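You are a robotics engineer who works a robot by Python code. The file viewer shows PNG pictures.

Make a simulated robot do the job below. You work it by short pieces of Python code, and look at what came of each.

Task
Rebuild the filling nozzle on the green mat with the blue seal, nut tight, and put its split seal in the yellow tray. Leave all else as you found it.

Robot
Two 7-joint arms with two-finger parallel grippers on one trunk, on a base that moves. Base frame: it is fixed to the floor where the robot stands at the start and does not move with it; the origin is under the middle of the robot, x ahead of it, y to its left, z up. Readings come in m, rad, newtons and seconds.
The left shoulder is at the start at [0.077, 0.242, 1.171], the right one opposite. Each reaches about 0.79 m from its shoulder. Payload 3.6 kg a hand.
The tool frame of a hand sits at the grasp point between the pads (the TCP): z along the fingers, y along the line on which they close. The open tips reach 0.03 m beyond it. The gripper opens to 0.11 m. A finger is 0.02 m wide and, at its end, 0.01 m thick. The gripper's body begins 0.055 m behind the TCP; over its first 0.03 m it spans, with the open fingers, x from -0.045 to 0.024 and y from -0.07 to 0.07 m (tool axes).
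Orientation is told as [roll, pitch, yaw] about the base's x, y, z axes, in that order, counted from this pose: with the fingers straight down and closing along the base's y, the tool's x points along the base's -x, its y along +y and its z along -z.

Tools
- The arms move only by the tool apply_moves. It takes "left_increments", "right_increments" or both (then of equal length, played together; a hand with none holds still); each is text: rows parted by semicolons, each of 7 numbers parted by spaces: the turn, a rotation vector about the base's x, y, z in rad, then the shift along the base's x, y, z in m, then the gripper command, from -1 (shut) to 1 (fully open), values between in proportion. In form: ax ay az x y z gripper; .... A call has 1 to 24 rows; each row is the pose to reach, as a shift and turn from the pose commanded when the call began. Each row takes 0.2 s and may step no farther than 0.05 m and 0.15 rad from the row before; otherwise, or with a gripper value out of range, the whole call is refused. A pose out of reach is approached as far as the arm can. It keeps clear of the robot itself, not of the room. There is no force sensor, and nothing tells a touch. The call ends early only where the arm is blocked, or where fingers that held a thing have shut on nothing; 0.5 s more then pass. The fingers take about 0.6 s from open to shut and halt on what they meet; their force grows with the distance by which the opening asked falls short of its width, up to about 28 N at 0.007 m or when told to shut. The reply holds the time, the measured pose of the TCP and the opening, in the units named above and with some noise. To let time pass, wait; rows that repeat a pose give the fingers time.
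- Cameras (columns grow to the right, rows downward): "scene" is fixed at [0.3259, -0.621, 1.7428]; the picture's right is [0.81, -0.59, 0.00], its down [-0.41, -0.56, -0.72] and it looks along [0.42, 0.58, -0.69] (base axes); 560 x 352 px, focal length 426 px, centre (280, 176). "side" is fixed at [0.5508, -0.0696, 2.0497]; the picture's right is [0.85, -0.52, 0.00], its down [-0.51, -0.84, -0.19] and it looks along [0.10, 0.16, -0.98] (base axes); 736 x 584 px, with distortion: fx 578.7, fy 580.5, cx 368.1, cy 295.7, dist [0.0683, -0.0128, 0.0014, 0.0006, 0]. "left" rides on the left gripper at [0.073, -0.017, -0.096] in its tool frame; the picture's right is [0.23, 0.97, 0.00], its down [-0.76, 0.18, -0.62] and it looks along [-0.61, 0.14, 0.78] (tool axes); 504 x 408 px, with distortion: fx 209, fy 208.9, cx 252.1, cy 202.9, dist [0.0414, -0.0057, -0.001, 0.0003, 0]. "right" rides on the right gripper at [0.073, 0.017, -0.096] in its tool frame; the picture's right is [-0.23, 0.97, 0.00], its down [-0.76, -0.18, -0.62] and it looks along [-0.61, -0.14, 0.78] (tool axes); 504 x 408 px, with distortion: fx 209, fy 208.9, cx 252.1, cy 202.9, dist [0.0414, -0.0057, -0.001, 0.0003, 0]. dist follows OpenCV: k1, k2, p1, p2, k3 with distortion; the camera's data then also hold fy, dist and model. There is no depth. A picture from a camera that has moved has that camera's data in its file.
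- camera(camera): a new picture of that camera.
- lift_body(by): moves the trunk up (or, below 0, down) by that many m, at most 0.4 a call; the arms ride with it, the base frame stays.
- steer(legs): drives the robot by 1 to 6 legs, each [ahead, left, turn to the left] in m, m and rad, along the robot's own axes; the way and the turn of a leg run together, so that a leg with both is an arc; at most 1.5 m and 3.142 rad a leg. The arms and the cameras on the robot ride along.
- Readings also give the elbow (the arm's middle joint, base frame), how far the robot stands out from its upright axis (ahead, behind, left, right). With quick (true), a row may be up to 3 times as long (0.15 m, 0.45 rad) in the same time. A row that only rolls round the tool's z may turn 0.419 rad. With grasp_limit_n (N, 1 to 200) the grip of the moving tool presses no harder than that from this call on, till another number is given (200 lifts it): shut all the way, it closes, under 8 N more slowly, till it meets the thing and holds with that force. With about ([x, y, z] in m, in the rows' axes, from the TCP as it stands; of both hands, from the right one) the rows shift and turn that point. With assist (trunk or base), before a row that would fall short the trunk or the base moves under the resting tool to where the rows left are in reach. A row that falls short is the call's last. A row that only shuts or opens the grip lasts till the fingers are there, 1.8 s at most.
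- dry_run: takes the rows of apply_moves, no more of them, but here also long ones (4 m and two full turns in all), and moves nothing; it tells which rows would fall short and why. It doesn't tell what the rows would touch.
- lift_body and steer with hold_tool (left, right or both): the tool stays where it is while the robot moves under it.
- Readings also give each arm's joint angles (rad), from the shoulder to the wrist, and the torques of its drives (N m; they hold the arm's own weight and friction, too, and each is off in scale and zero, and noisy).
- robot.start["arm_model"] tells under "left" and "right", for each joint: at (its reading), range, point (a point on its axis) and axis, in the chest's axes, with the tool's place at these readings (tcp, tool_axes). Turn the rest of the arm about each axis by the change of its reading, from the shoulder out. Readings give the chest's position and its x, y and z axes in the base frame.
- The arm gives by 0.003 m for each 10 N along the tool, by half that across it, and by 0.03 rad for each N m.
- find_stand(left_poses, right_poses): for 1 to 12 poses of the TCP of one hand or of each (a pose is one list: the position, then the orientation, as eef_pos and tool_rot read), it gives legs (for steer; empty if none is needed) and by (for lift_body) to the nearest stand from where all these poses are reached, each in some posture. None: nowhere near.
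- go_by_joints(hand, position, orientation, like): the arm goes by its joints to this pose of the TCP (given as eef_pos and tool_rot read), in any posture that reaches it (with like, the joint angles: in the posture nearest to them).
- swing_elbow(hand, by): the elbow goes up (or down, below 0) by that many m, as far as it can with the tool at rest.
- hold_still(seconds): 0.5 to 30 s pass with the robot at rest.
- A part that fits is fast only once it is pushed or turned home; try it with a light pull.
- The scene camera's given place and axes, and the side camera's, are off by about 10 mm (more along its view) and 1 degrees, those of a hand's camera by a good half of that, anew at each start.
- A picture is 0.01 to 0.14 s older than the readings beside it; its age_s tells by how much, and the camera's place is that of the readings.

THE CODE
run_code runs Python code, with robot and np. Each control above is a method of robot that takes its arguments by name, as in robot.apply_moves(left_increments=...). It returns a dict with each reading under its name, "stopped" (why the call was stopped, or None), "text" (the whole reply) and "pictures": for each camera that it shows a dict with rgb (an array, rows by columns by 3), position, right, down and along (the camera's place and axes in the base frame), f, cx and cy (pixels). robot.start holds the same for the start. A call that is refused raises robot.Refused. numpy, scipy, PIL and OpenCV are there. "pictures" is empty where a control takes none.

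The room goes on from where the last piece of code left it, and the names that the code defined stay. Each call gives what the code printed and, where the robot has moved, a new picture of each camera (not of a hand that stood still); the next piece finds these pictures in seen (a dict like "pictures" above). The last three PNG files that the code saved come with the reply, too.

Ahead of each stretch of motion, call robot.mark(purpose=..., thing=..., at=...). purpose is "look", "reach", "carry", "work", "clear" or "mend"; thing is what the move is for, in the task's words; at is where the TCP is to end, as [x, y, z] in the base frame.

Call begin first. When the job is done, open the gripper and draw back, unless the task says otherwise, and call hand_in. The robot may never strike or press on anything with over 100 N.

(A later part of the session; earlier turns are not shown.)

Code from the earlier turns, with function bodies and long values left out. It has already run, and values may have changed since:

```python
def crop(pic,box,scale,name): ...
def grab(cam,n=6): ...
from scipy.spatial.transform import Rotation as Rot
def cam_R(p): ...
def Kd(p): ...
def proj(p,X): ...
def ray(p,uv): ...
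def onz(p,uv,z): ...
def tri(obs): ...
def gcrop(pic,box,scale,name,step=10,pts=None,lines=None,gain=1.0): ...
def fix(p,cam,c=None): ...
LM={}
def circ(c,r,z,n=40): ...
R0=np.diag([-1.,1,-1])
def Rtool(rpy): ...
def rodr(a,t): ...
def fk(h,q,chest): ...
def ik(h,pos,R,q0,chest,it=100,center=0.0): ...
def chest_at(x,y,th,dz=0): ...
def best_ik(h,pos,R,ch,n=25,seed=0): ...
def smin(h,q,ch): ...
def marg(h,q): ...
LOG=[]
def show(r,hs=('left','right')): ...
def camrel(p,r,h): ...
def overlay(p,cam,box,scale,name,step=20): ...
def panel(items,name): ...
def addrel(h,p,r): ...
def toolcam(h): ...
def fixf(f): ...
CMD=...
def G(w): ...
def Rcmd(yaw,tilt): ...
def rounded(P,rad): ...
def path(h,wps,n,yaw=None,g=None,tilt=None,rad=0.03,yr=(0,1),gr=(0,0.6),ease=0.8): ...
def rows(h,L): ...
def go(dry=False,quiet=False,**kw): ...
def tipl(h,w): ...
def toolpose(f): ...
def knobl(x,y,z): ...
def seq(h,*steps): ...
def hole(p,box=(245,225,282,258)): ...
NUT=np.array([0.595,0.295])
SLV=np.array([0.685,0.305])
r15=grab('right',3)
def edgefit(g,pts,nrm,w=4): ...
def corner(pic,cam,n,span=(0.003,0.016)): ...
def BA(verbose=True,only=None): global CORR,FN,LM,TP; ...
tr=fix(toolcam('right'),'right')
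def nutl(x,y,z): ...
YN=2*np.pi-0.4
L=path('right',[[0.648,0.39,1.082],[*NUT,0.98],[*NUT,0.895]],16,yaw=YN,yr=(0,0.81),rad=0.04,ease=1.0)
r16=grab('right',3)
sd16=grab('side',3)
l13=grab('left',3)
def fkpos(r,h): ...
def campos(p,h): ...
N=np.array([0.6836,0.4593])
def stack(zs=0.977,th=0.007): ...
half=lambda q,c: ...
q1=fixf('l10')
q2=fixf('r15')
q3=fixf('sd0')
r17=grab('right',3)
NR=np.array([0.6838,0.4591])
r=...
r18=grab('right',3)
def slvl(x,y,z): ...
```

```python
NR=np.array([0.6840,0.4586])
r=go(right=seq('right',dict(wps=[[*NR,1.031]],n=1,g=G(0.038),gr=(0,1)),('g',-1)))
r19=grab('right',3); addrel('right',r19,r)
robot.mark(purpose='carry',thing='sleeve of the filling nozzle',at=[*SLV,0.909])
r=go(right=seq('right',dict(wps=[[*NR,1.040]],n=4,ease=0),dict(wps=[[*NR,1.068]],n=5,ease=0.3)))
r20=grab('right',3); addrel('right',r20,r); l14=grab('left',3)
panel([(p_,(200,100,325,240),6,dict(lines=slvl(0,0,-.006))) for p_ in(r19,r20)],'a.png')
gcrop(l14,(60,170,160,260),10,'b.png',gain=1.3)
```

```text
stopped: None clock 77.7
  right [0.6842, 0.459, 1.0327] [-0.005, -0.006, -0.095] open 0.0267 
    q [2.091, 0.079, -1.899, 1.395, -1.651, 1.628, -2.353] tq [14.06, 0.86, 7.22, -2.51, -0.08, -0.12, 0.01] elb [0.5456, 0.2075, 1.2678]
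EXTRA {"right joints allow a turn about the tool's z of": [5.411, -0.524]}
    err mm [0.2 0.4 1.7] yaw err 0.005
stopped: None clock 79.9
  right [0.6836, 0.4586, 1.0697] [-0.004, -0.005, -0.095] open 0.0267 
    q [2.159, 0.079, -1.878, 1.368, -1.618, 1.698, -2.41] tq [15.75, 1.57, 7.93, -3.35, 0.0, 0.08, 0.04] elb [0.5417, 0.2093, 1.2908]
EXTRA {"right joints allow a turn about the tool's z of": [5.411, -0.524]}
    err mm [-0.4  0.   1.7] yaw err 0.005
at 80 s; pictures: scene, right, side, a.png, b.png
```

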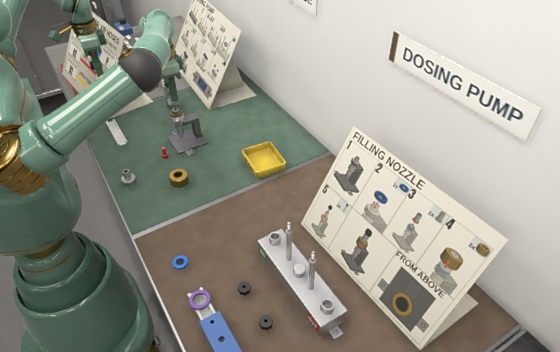

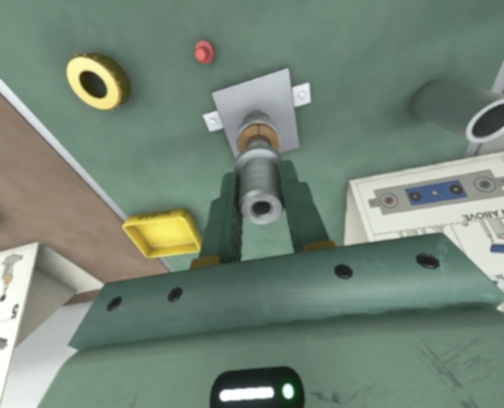

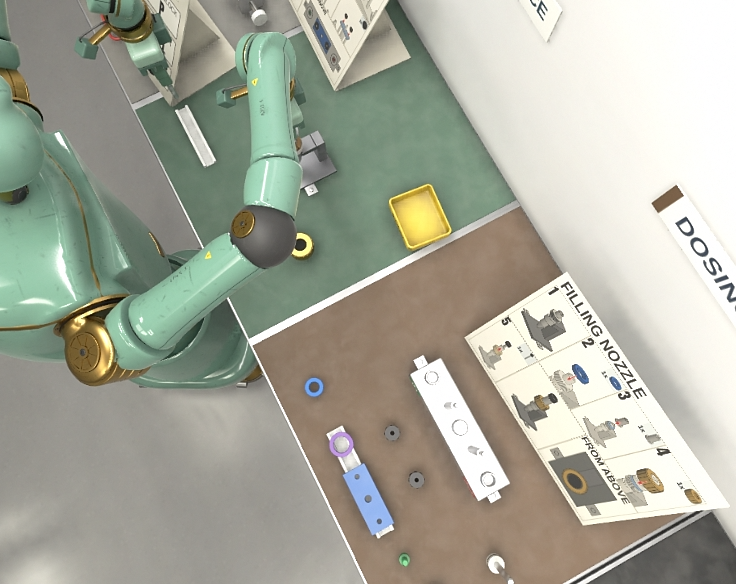

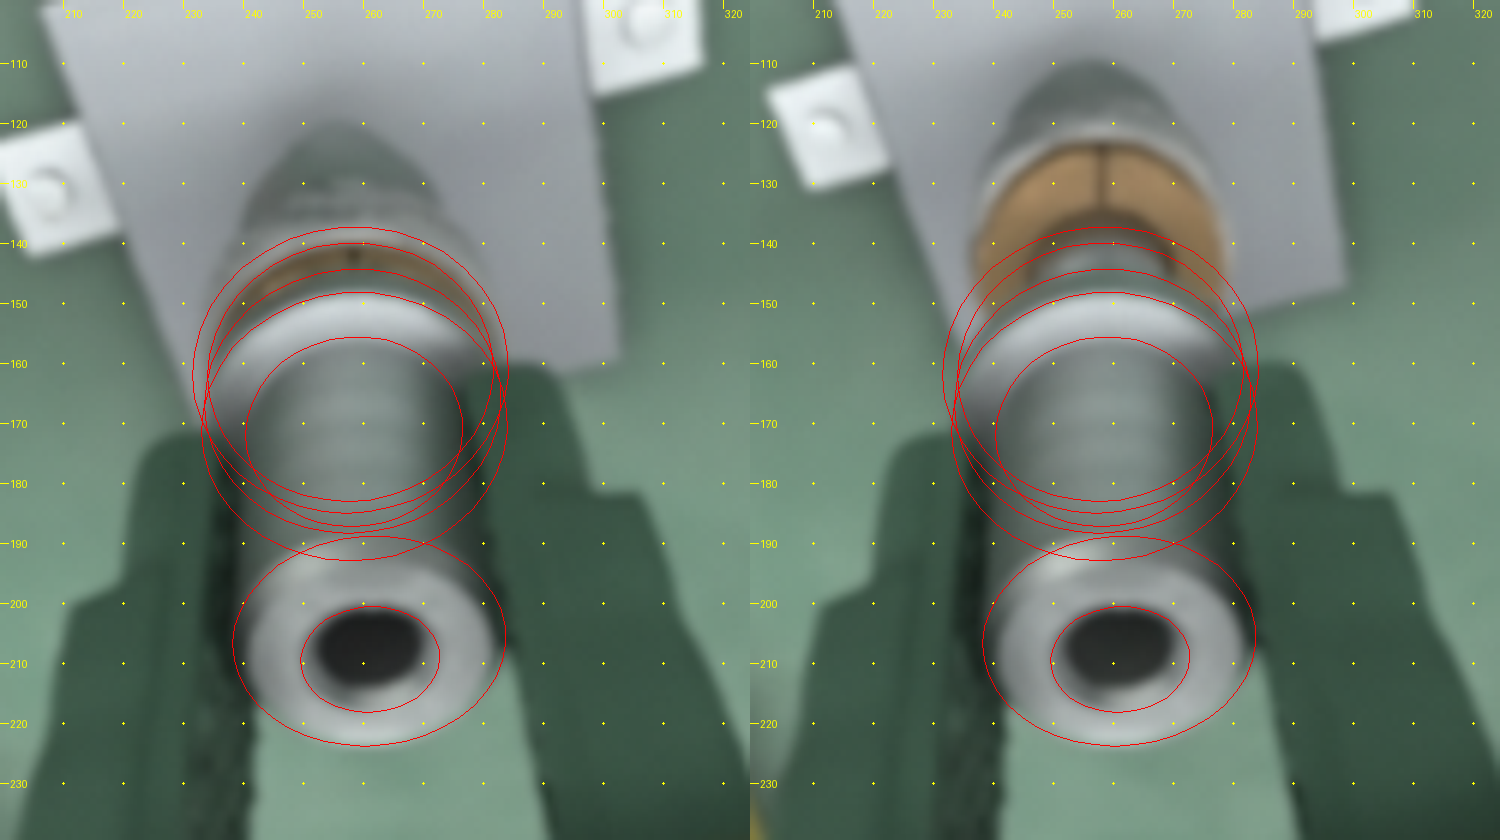

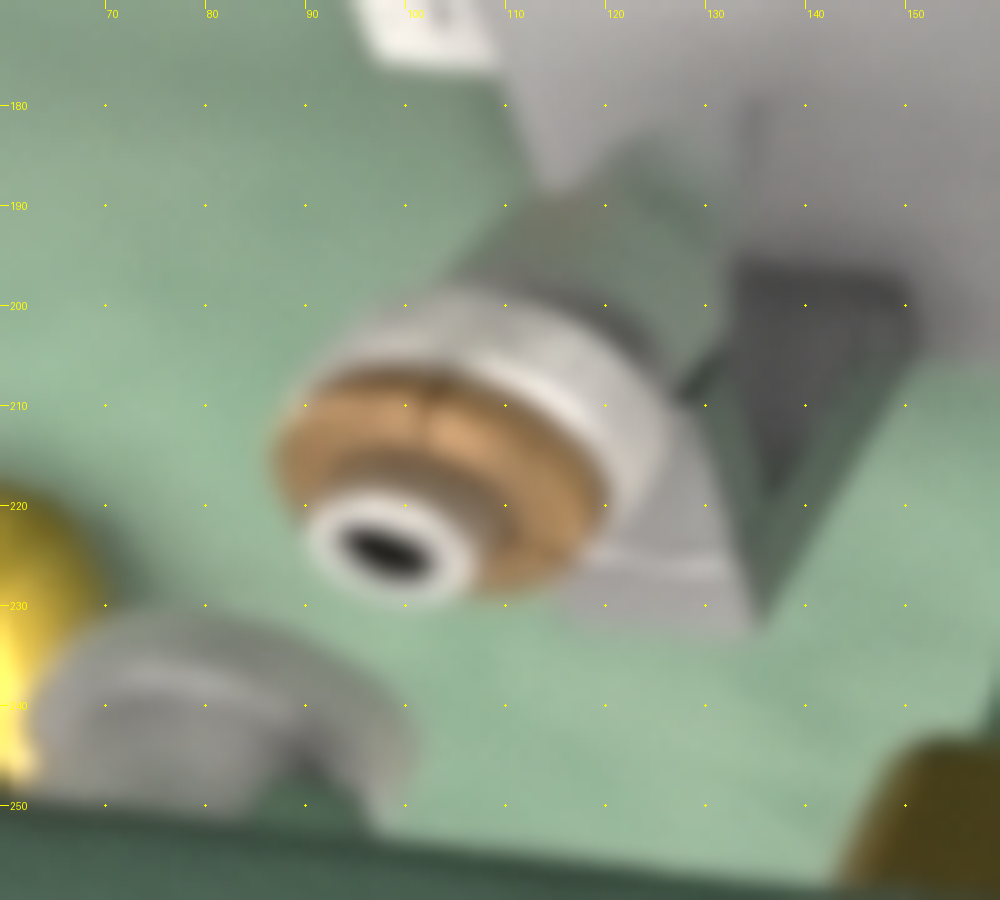

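```python
YS=CMD['right']['yaw']
r=go(right=path('right',[[0.685,0.39,1.062],[*SLV,0.99],[*SLV,0.9095]],13,rad=0.04,ease=1.0))
r21=grab('right',3); addrel('right',r21,r); sd21=grab('side',3); sc21=grab('scene',3); l15=grab('left',4)
print(campos(r21,'right'),fkpos(r,'right'))
panel([(p_,(200,100,325,240),6,dict(lines=slvl(0,0,-.006))) for p_ in(r20,r21)],'a.png')
def stack2(zs=0.980,th=0.006,zt=0.9975): return [circ(N,.021,zs),circ(N,.019,zs),circ(N,.019,zs+th),circ(N,.0105,zs+th),circ(N,.0095,zt)]
panel([(l15,(80,190,135,240),14,dict(lines=[proj(q1,c) for c in stack2()[2:]]+[half(q1,c) for c in stack2()[:2]])),(sd21,(275,125,308,165),18,dict(lines=[proj(q3,c) for c in stack2()[2:]]))],'b.png')
```

```text
stopped: None clock 82.8
  right [0.6846, 0.3062, 0.9098] [-0.004, -0.005, -0.095] open 0.0267 
    q [1.92, 0.48, -2.056, 1.676, -1.833, 1.377, -2.34] tq [15.5, 0.31, 8.6, -0.57, -0.11, -0.02, 0.06] elb [0.5361, 0.0826, 1.2126]
EXTRA {"right joints allow a turn about the tool's z of": [5.76, -0.698]}
    err mm [-0.4  1.2  0.3] yaw err 0.005
[0.68455505 0.30589012 0.90992381] (array([0.68270224, 0.30490332, 0.90923556]), array([-0.00515581, -0.00585477, -0.09616881]))
at 83 s; pictures: scene, right, side, a.png, b.png
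```

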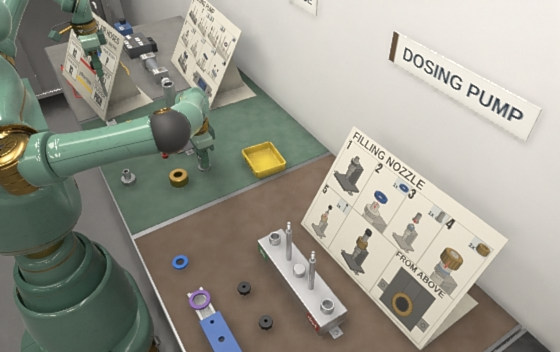

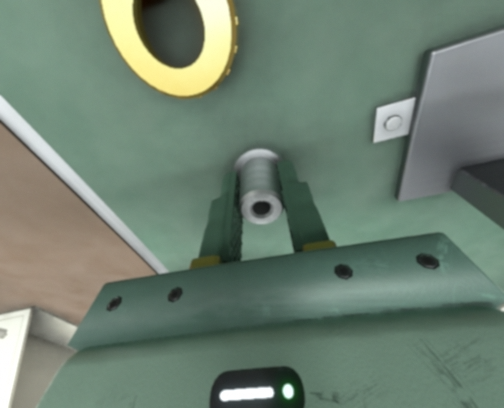

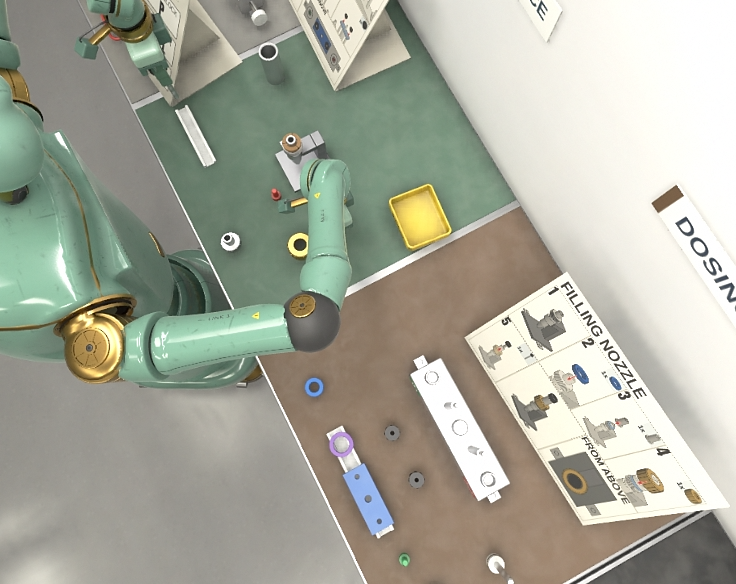

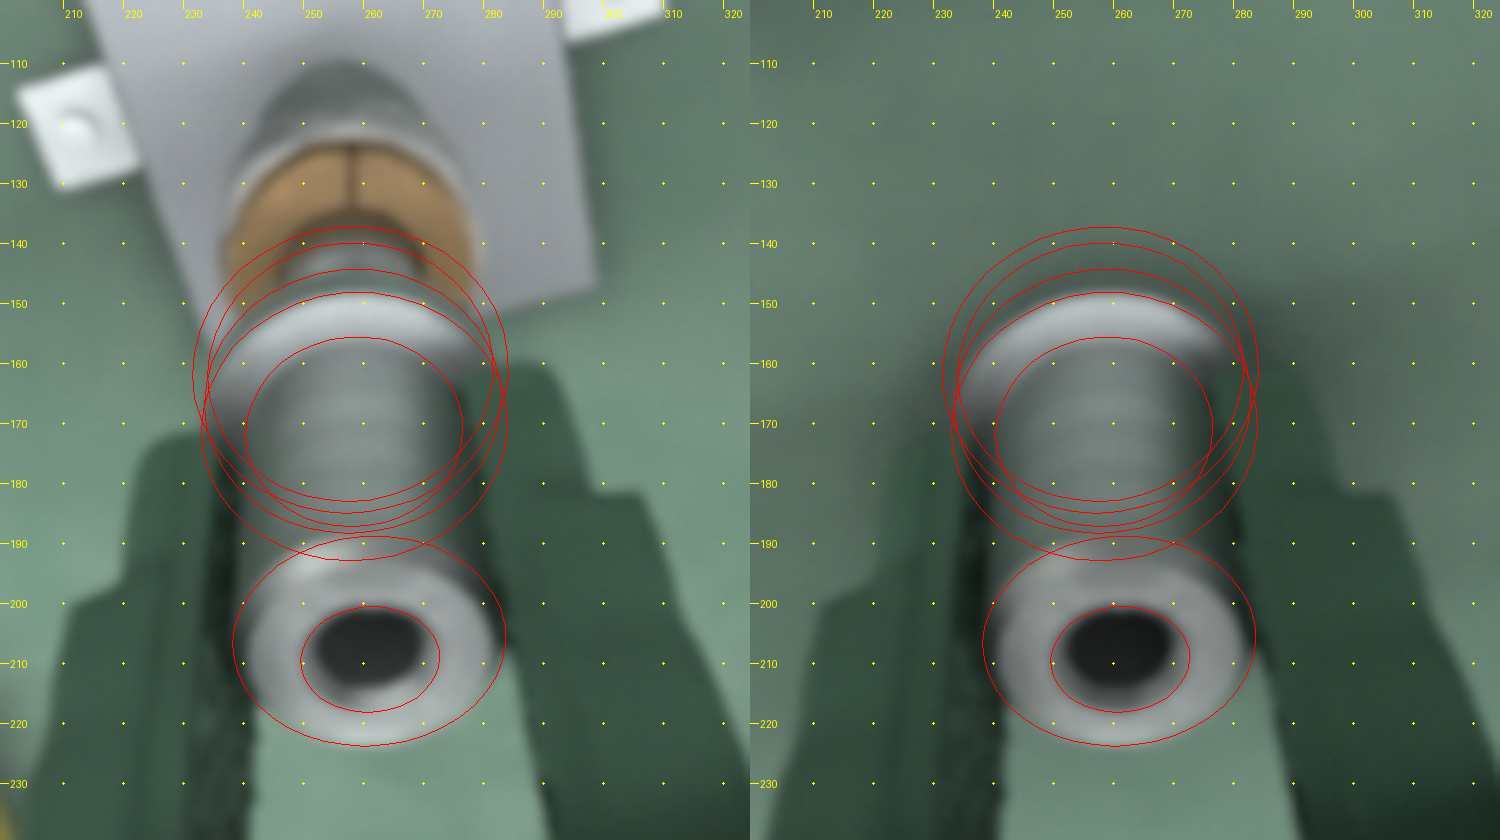

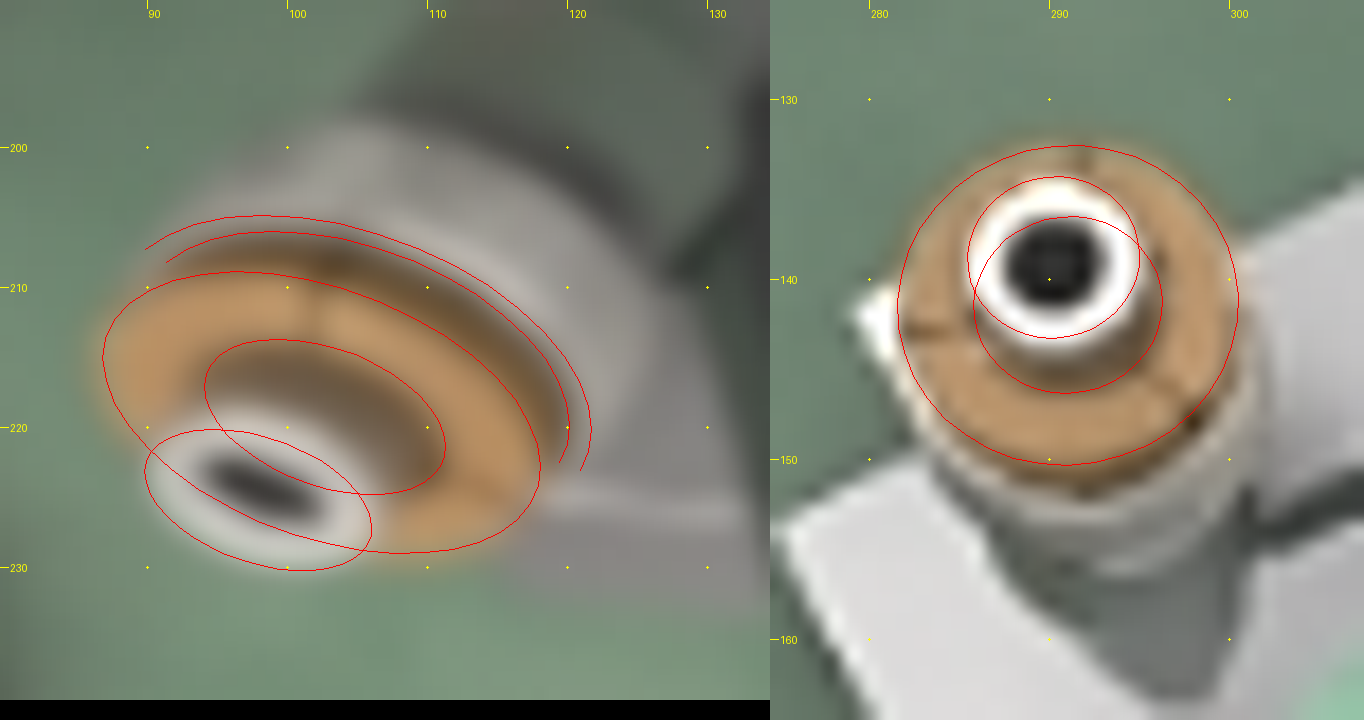

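```python
robot.mark(purpose='clear',thing='sleeve of the filling nozzle',at=[*SLV,0.9095])
r=go(right=seq('right',('g',G(0.056))))
r22=grab('right',3); addrel('right',r22,r)
panel([(p_,(200,100,325,240),6,dict(lines=slvl(0,0,-.006))) for p_ in(r21,r22)],'a.png')
NR=np.array([0.6840,0.4588])
robot.mark(purpose='reach',thing='split seal',at=[*NR,1.0108])
r=go(right=path('right',[[*SLV,1.0],[0.684,0.385,1.052],[*NR,1.052],[*NR,1.0108]],13,rad=[0.03,0.03,0.02],ease=1.0))
r23=grab('right',3); addrel('right',r23,r); l16=grab('left',3)
print(campos(r23,'right'),fkpos(r,'right'))
def seall(x,y,z): return [proj(tr,circ([x,y],a_,z+b_)) for a_,b_ in[(.0195,0),(.0195,.006),(.021,.006),(.010,-.010),(.006,-.010)]]
panel([(r23,(205,120,315,220),8,dict(lines=seall(0,0,.0243)+tipl('right',.058))),(l16,(70,185,145,250),9,dict(gain=1.3))],'b.png')
```

```text
stopped: None clock 83.4
  right [0.6862, 0.3053, 0.9095] [-0.004, -0.005, -0.095] open 0.0556 
    q [1.92, 0.478, -2.054, 1.672, -1.831, 1.379, -2.344] tq [14.6, -0.37, 7.86, -0.55, -0.01, -0.01, 0.02] elb [0.5361, 0.0826, 1.2126]
EXTRA {"right joints allow a turn about the tool's z of": [5.76, -0.698]}
    err mm [1.2 0.3 0. ] yaw err 0.005
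stopped: None clock 86.4
  right [0.6832, 0.4613, 1.0113] [-0.002, -0.007, -0.096] open 0.0556 
    q [2.049, 0.079, -1.904, 1.407, -1.679, 1.593, -2.32] tq [14.64, 1.63, 7.48, -1.83, -0.05, -0.03, 0.04] elb [0.5544, 0.2056, 1.2591]
EXTRA {"right joints allow a turn about the tool's z of": [5.411, -0.698]}
    err mm [-0.8  2.5  0.5] yaw err 0.004
[0.68325524 0.46033266 1.01217151] (array([0.68224761, 0.45942614, 1.01132493]), array([-0.0012646 , -0.00715655, -0.09659327]))
at 86 s; pictures: scene, right, side, a.png, b.png
```

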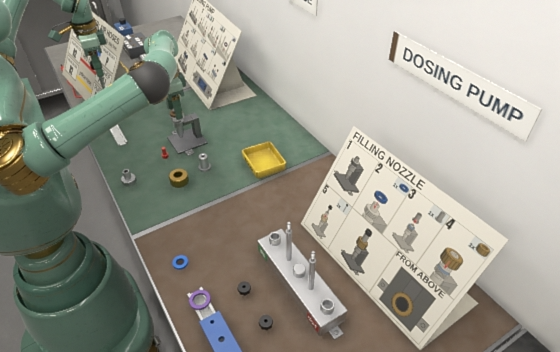

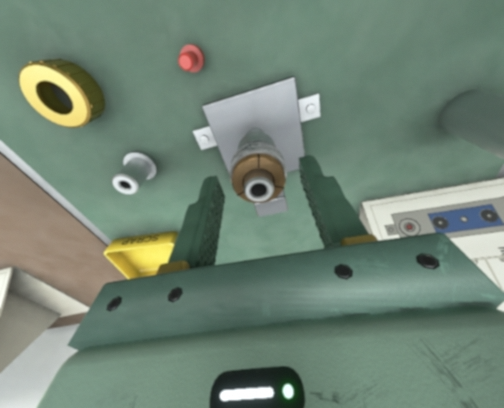

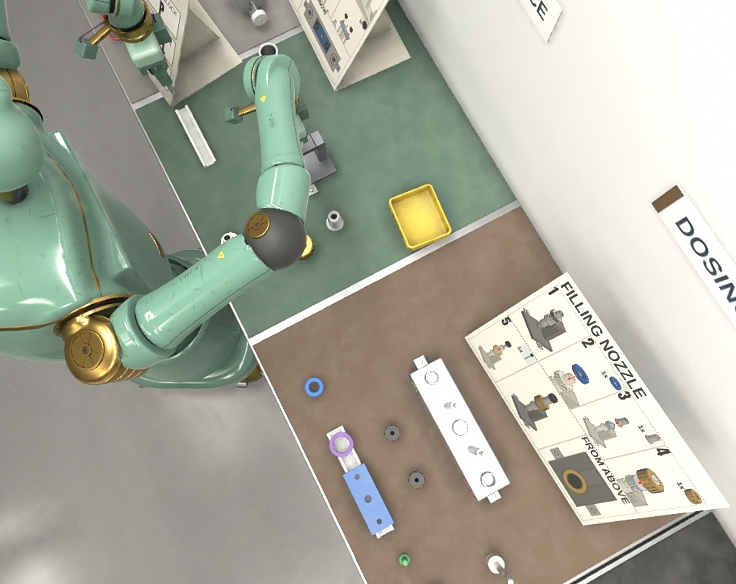

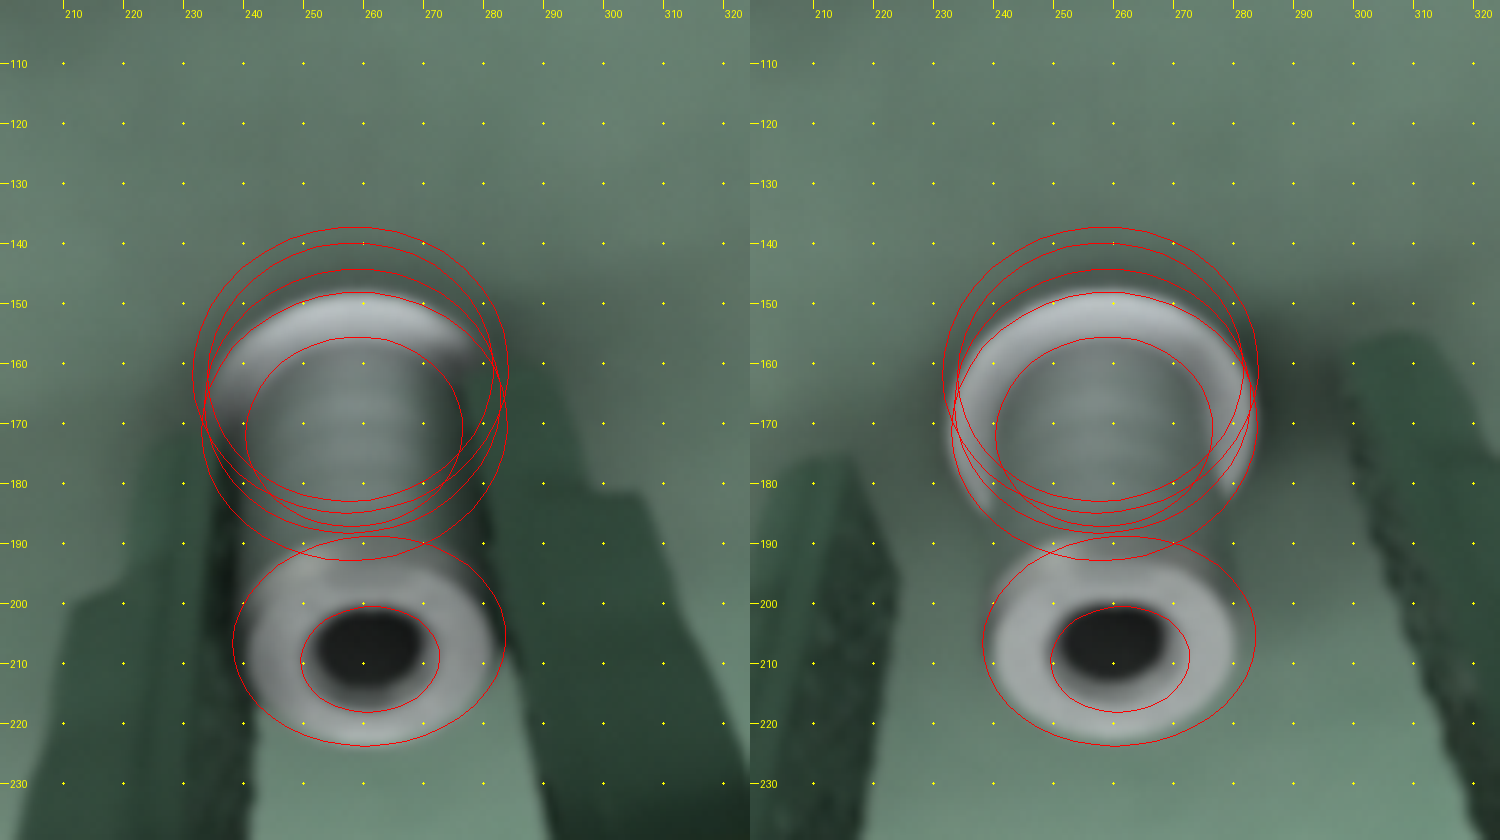

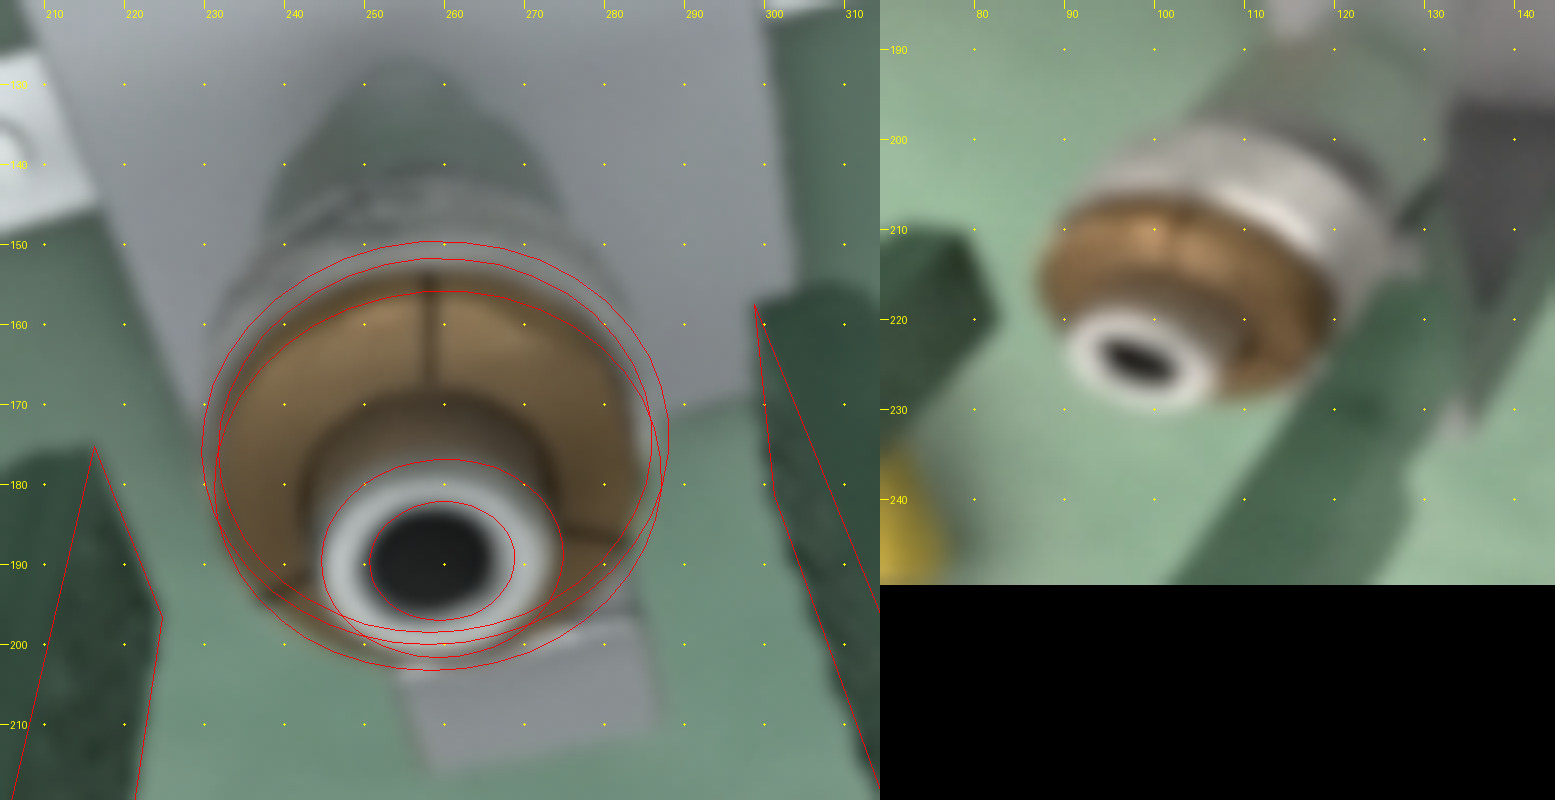

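```python
NR=np.array([0.6843,0.4583])
r=go(right=seq('right',dict(wps=[[*NR,1.0102]],n=1,g=G(0.048),gr=(0,1)),('g',-1)),grasp_limit_n=15)
r24=grab('right',3); addrel('right',r24,r); print(campos(r24,'right'),fkpos(r,'right'))
TRAY=np.array([0.838,0.217])
if r['right_opening']<0.040 and r['right_opening']>0.03:
    robot.mark(purpose='carry',thing='split seal',at=[*TRAY,0.902])
    r=go(right=seq('right',dict(wps=[[*NR,1.018]],n=3,ease=0),dict(wps=[[*NR,1.042]],n=4,ease=0.3)))
r25=grab('right',3); addrel('right',r25,r); l17=grab('left',3)
panel([(p_,(205,120,315,220),7,dict(lines=seall(0,0,.0243))) for p_ in(r24,r25)],'a.png')
gcrop(l17,(60,170,160,260),10,'b.png',gain=1.3)
for nm,u1,u2 in [('trayNL',(389,199.5),(242,149.5)),('trayFL',(429,183.5),(268.5,141)),('trayFR',(450.5,231),(285,162.5)),('trayNR',(408.5,248),(256,172.5))]:
    print(nm,tri([(fixf('sd0'),u1),(fixf('sc0'),u2)])[0].round(4))
```

```text
stopped: None clock 88.2
  right [0.6843, 0.4583, 1.0102] [-0.003, -0.004, -0.095] open 0.0373 
    q [2.047, 0.08, -1.906, 1.403, -1.677, 1.595, -2.327] tq [14.51, 0.95, 7.43, -2.34, 0.01, 0.03, -0.01] elb [0.5532, 0.2087, 1.26]
EXTRA {"right joints allow a turn about the tool's z of": [5.411, -0.698]}
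    err mm [0. 0. 0.] yaw err 0.005
[0.68331677 0.46014657 1.01152764] (array([0.682944  , 0.45815549, 1.01038073]), array([-0.00263111, -0.00337715, -0.09629756]))
stopped: None clock 89.8
  right [0.6832, 0.4588, 1.0427] [-0.001, -0.004, -0.095] open 0.0373 
    q [2.107, 0.082, -1.885, 1.389, -1.648, 1.653, -2.37] tq [14.41, 1.24, 7.23, -2.12, 0.0, 0.09, -0.01] elb [0.5465, 0.2069, 1.2741]
EXTRA {"right joints allow a turn about the tool's z of": [5.411, -0.524]}
    err mm [-1.1  0.5  0.7] yaw err 0.005
trayNL [0.8087 0.2814 0.8917]
trayFL [0.9003 0.2674 0.8919]
trayFR [0.8836 0.1541 0.89  ]
trayNR [0.7883 0.1689 0.8893]
at 90 s; pictures: scene, right, side, a.png, b.png
```

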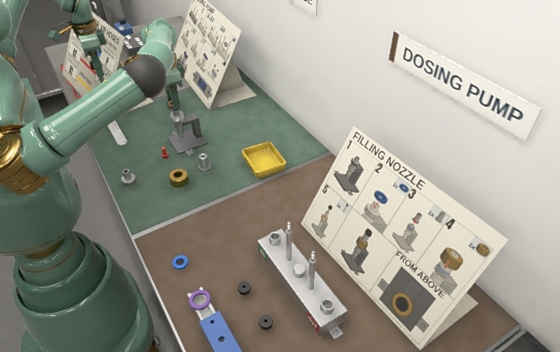

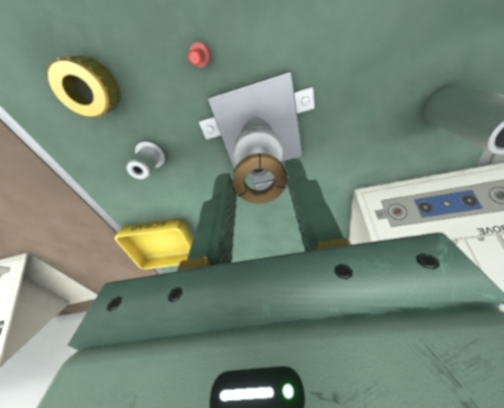

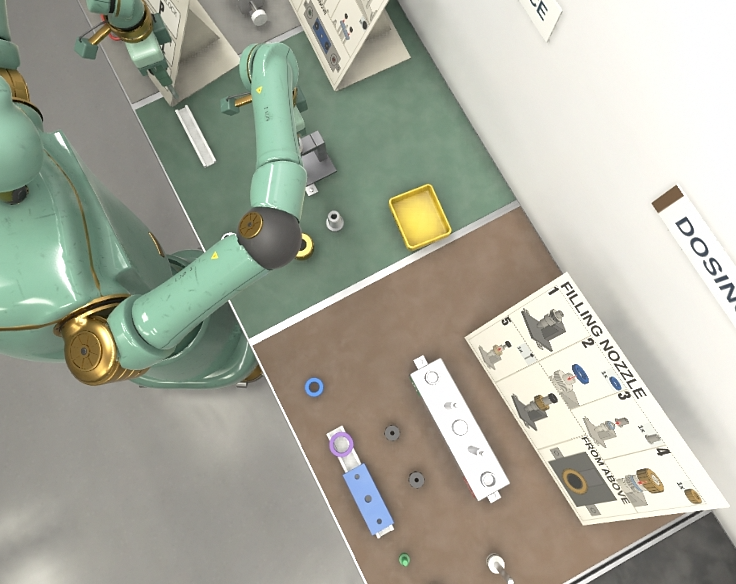

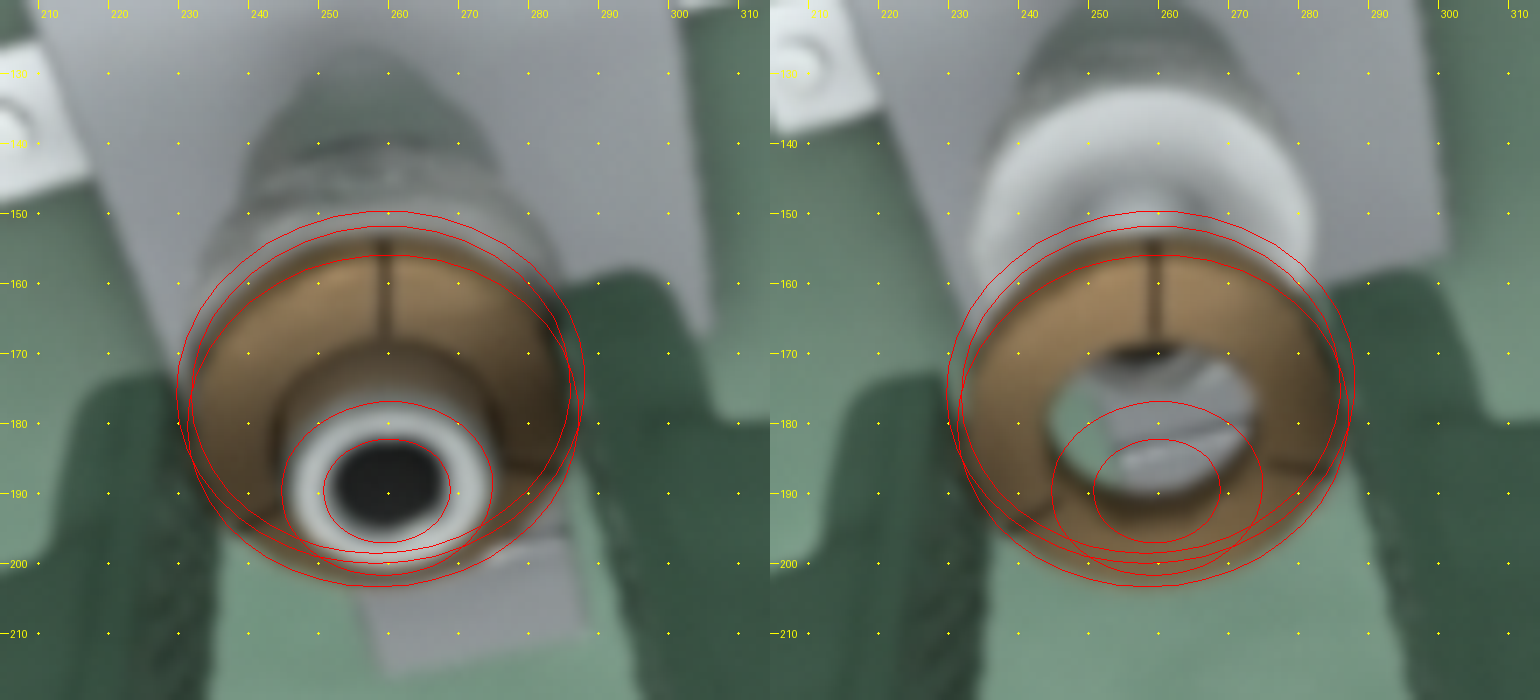

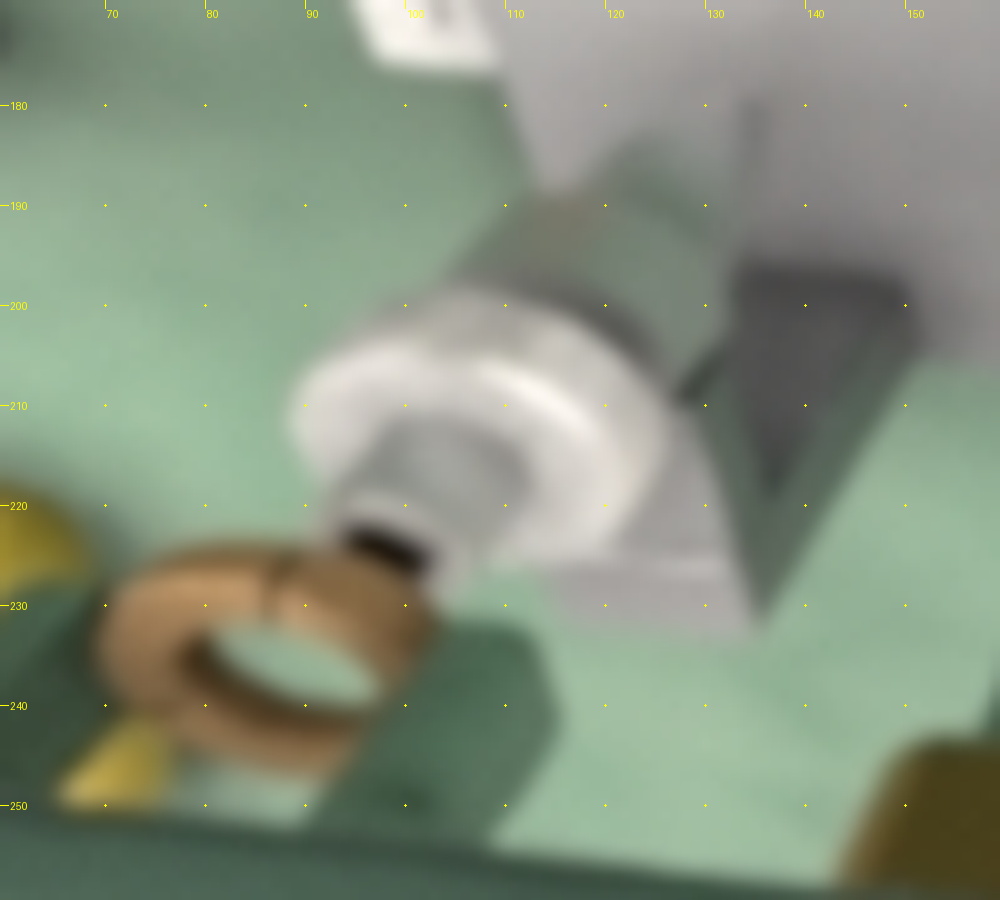

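```python
L=path('right',[[0.73,0.385,1.04],[0.828,0.219,0.97],[0.829,0.219,0.905]],13,yaw=2*np.pi-0.16,tilt=[0,-0.2,0],yr=(0.1,0.7),rad=0.04,ease=1.0)
d=go(right=L,dry=True)
if 'every row' in d['text']:
    robot.mark(purpose='carry',thing='split seal',at=[0.829,0.219,0.905])
    r=go(right=L)
    r26=grab('right',2); addrel('right',r26,r)
```

```text
dry: every row is in reach
stopped: None clock 92.9
  right [0.8296, 0.2195, 0.9067] [0.025, -0.2, -0.164] open 0.0373 
    q [1.81, 0.433, -2.023, 1.093, -1.782, 1.26, -2.714] tq [17.58, 0.21, 6.55, -1.73, -0.17, -0.22, 0.02] elb [0.5429, 0.0978, 1.1829]
EXTRA {"right joints allow a turn about the tool's z of": [6.109, -0.175]}
    err mm [0.6 0.5 1.7] yaw err -0.004
at 93 s; pictures: scene, right, side
```

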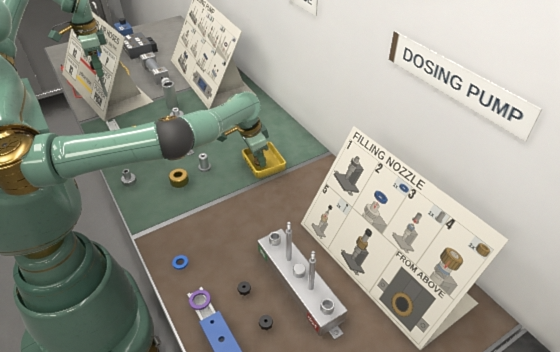

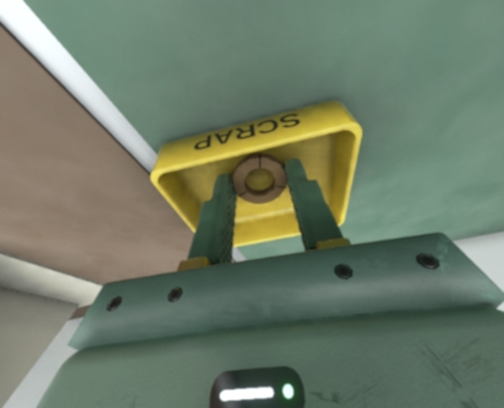

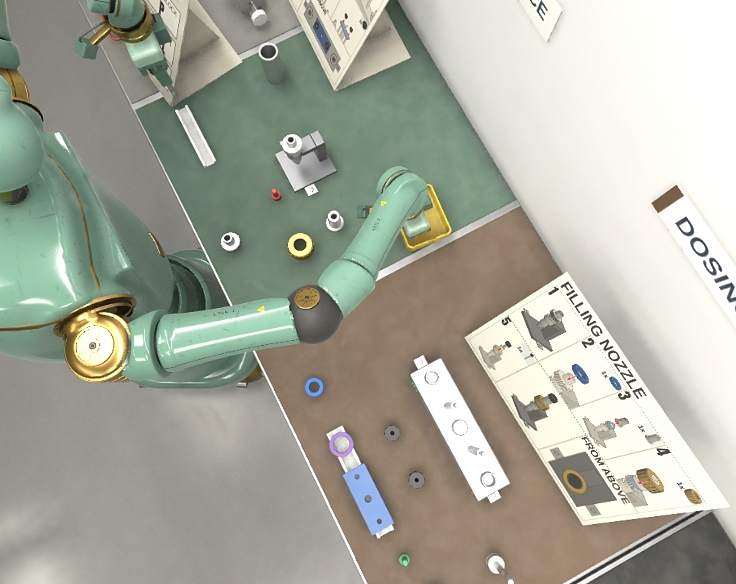

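```python
B=LM['blue'][:2].copy(); print(B)
L=path('right',[[0.82,0.217,0.975],[*B,0.965],[*B,0.908]],17,yaw=2*np.pi-0.1,tilt=[0,0,0],yr=(0.15,0.6),g=G(0.058),gr=(0.3,0.6),rad=[0.035,0.035],ease=1.0)
print(max(np.linalg.norm(a_['p']-b_['p']) for a_,b_ in zip(L,L[1:])))
d=go(right=L,dry=True)
ch=(r['chest position'],r['chest axes']); q=np.array(r['right_joint angles'])
for w in L[1::2]+[L[-1]]:
    q,e,pts=ik('right',w['p'],Rcmd(w['yaw'],w['tilt']).as_matrix()@R0,q,ch); print(w['p'].round(2),q.round(2),round(e,4),pts[3].round(2))
```

```text
[0.47004429 0.0252145 ]
0.044261511993017845
dry: every row is in reach
[0.83 0.22 0.92] [ 1.85  0.45 -2.02  1.11 -1.77  1.29 -2.73] 0.0 [0.54 0.09 1.19]
[0.81 0.21 0.97] [ 1.95  0.5  -2.03  1.21 -1.75  1.4  -2.77] 0.0001 [0.53 0.08 1.22]
[0.75 0.18 0.97] [ 2.05  0.71 -2.08  1.52 -1.79  1.43 -2.71] 0.0 [0.49 0.02 1.23]
[0.67 0.14 0.97] [ 2.15  0.94 -2.16  1.81 -1.85  1.47 -2.7 ] 0.0 [ 0.44 -0.03  1.24]
[0.59 0.09 0.97] [ 2.29  1.2  -2.27  2.05 -1.95  1.58 -2.78] 0.0 [ 0.36 -0.07  1.22]
[0.52 0.05 0.97] [ 2.47  1.54 -2.37  2.24 -2.16  1.83 -2.96] 0.0 [ 0.28 -0.1   1.17]
[0.47 0.03 0.95] [ 1.67  1.75 -1.63  2.33 -2.2   1.77 -3.  ] 0.0135 [ 0.21 -0.1   1.17]
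[0.47 0.03 0.91] [ 1.62  1.74 -1.73  2.31 -2.23  1.63 -2.98] 0.0 [ 0.22 -0.1   1.17]
[0.47 0.03 0.91] [ 1.62  1.74 -1.74  2.31 -2.23  1.61 -2.97] 0.0001 [ 0.22 -0.1   1.17]
at 93 s; pictures: scene, side
```

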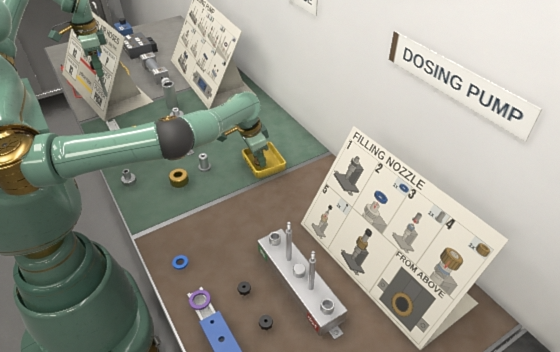

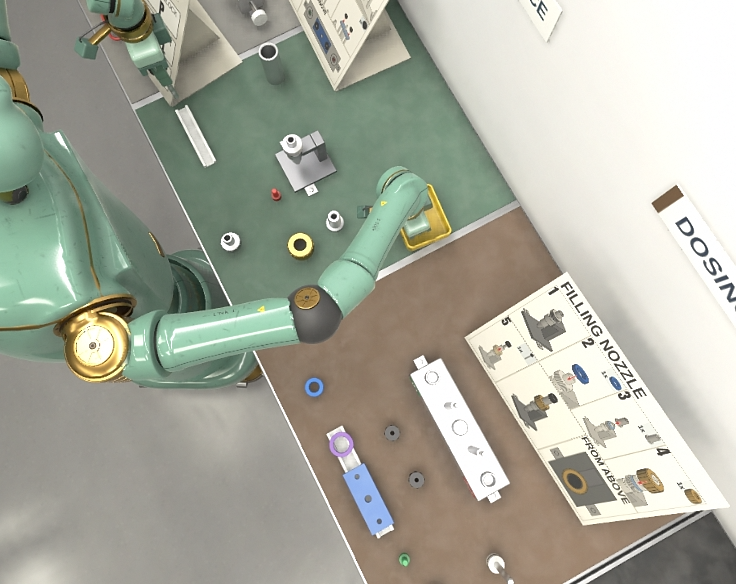

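```python
YB=2*np.pi-0.7
W=lambda p,yaw,g=0,tilt=(0,0,0): dict(p=np.array(p,float),yaw=yaw,g=g,tilt=np.array(tilt,float))
d=go(right=[W([0.82,0.217,0.975],2*np.pi-.2,0,(0,-.2,0)),W([*B,0.965],YB),W([*B,0.895],YB),W([*B,0.96],YB),W([0.66,0.40,1.045],YS),W([*NR,1.045],YS),W([*NR,1.01],YS)],dry=True)
if 'every row' in d['text']:
    robot.mark(purpose='clear',thing='split seal',at=[0.829,0.219,0.905])
    r=go(right=seq('right',('g',G(0.05))))
    robot.mark(purpose='reach',thing='blue seal',at=[*B,0.895])
    r=go(right=path('right',[[0.82,0.217,0.975],[*B,0.965],[*B,0.906]],17,yaw=YB,tilt=[0,0,0],yr=(0.15,0.7),g=G(0.058),gr=(0.3,0.6),rad=[0.035,0.035],ease=1.0))
    r27=grab('right',3); addrel('right',r27,r); print(campos(r27,'right'),fkpos(r,'right'))
    sd27=grab('side',3); l18=grab('left',3)
    def ringl(x,y,z): return [proj(tr,circ([x,y],a_,z+b_)) for a_,b_ in[(.019,0),(.019,.006),(.0108,0),(.0108,.006)]]
    panel([(r25,(205,115,315,215),7,dict(lines=ringl(0,0,.024))),(r27,(205,115,315,215),7,dict(lines=ringl(0,0,.035)+tipl('right',.06)))],'a.png')
```

```text
dry: every row is in reach
stopped: None clock 93.4
  right [0.83, 0.2191, 0.9072] [0.036, -0.205, -0.166] open 0.0505 
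    q [1.808, 0.44, -2.018, 1.098, -1.782, 1.253, -2.71] tq [16.94, 0.13, 6.83, -1.58, -0.09, -0.09, 0.0] elb [0.5424, 0.0966, 1.1783]
EXTRA {"right joints allow a turn about the tool's z of": [6.109, -0.175]}
    err mm [1.  0.1 2.2] yaw err -0.006
stopped: None clock 97.1
  right [0.4691, 0.0263, 0.9051] [-0.002, -0.005, -0.697] open 0.0571 
    q [2.056, 1.773, -2.143, 2.314, -2.321, 1.714, -2.426] tq [3.49, -1.89, 7.25, 1.51, 0.01, 0.07, -0.01] elb [0.2096, -0.0987, 1.1439]
EXTRA {"right joints allow a turn about the tool's z of": [5.585, -0.524]}
    err mm [-0.9  1.1 -0.9] yaw err 0.003
[0.46924805 0.02647321 0.90503476] (array([0.46829145, 0.02599155, 0.90578023]), array([ 0.0004068 , -0.00620627, -0.69750885]))
at 97 s; pictures: scene, right, side, a.png
```

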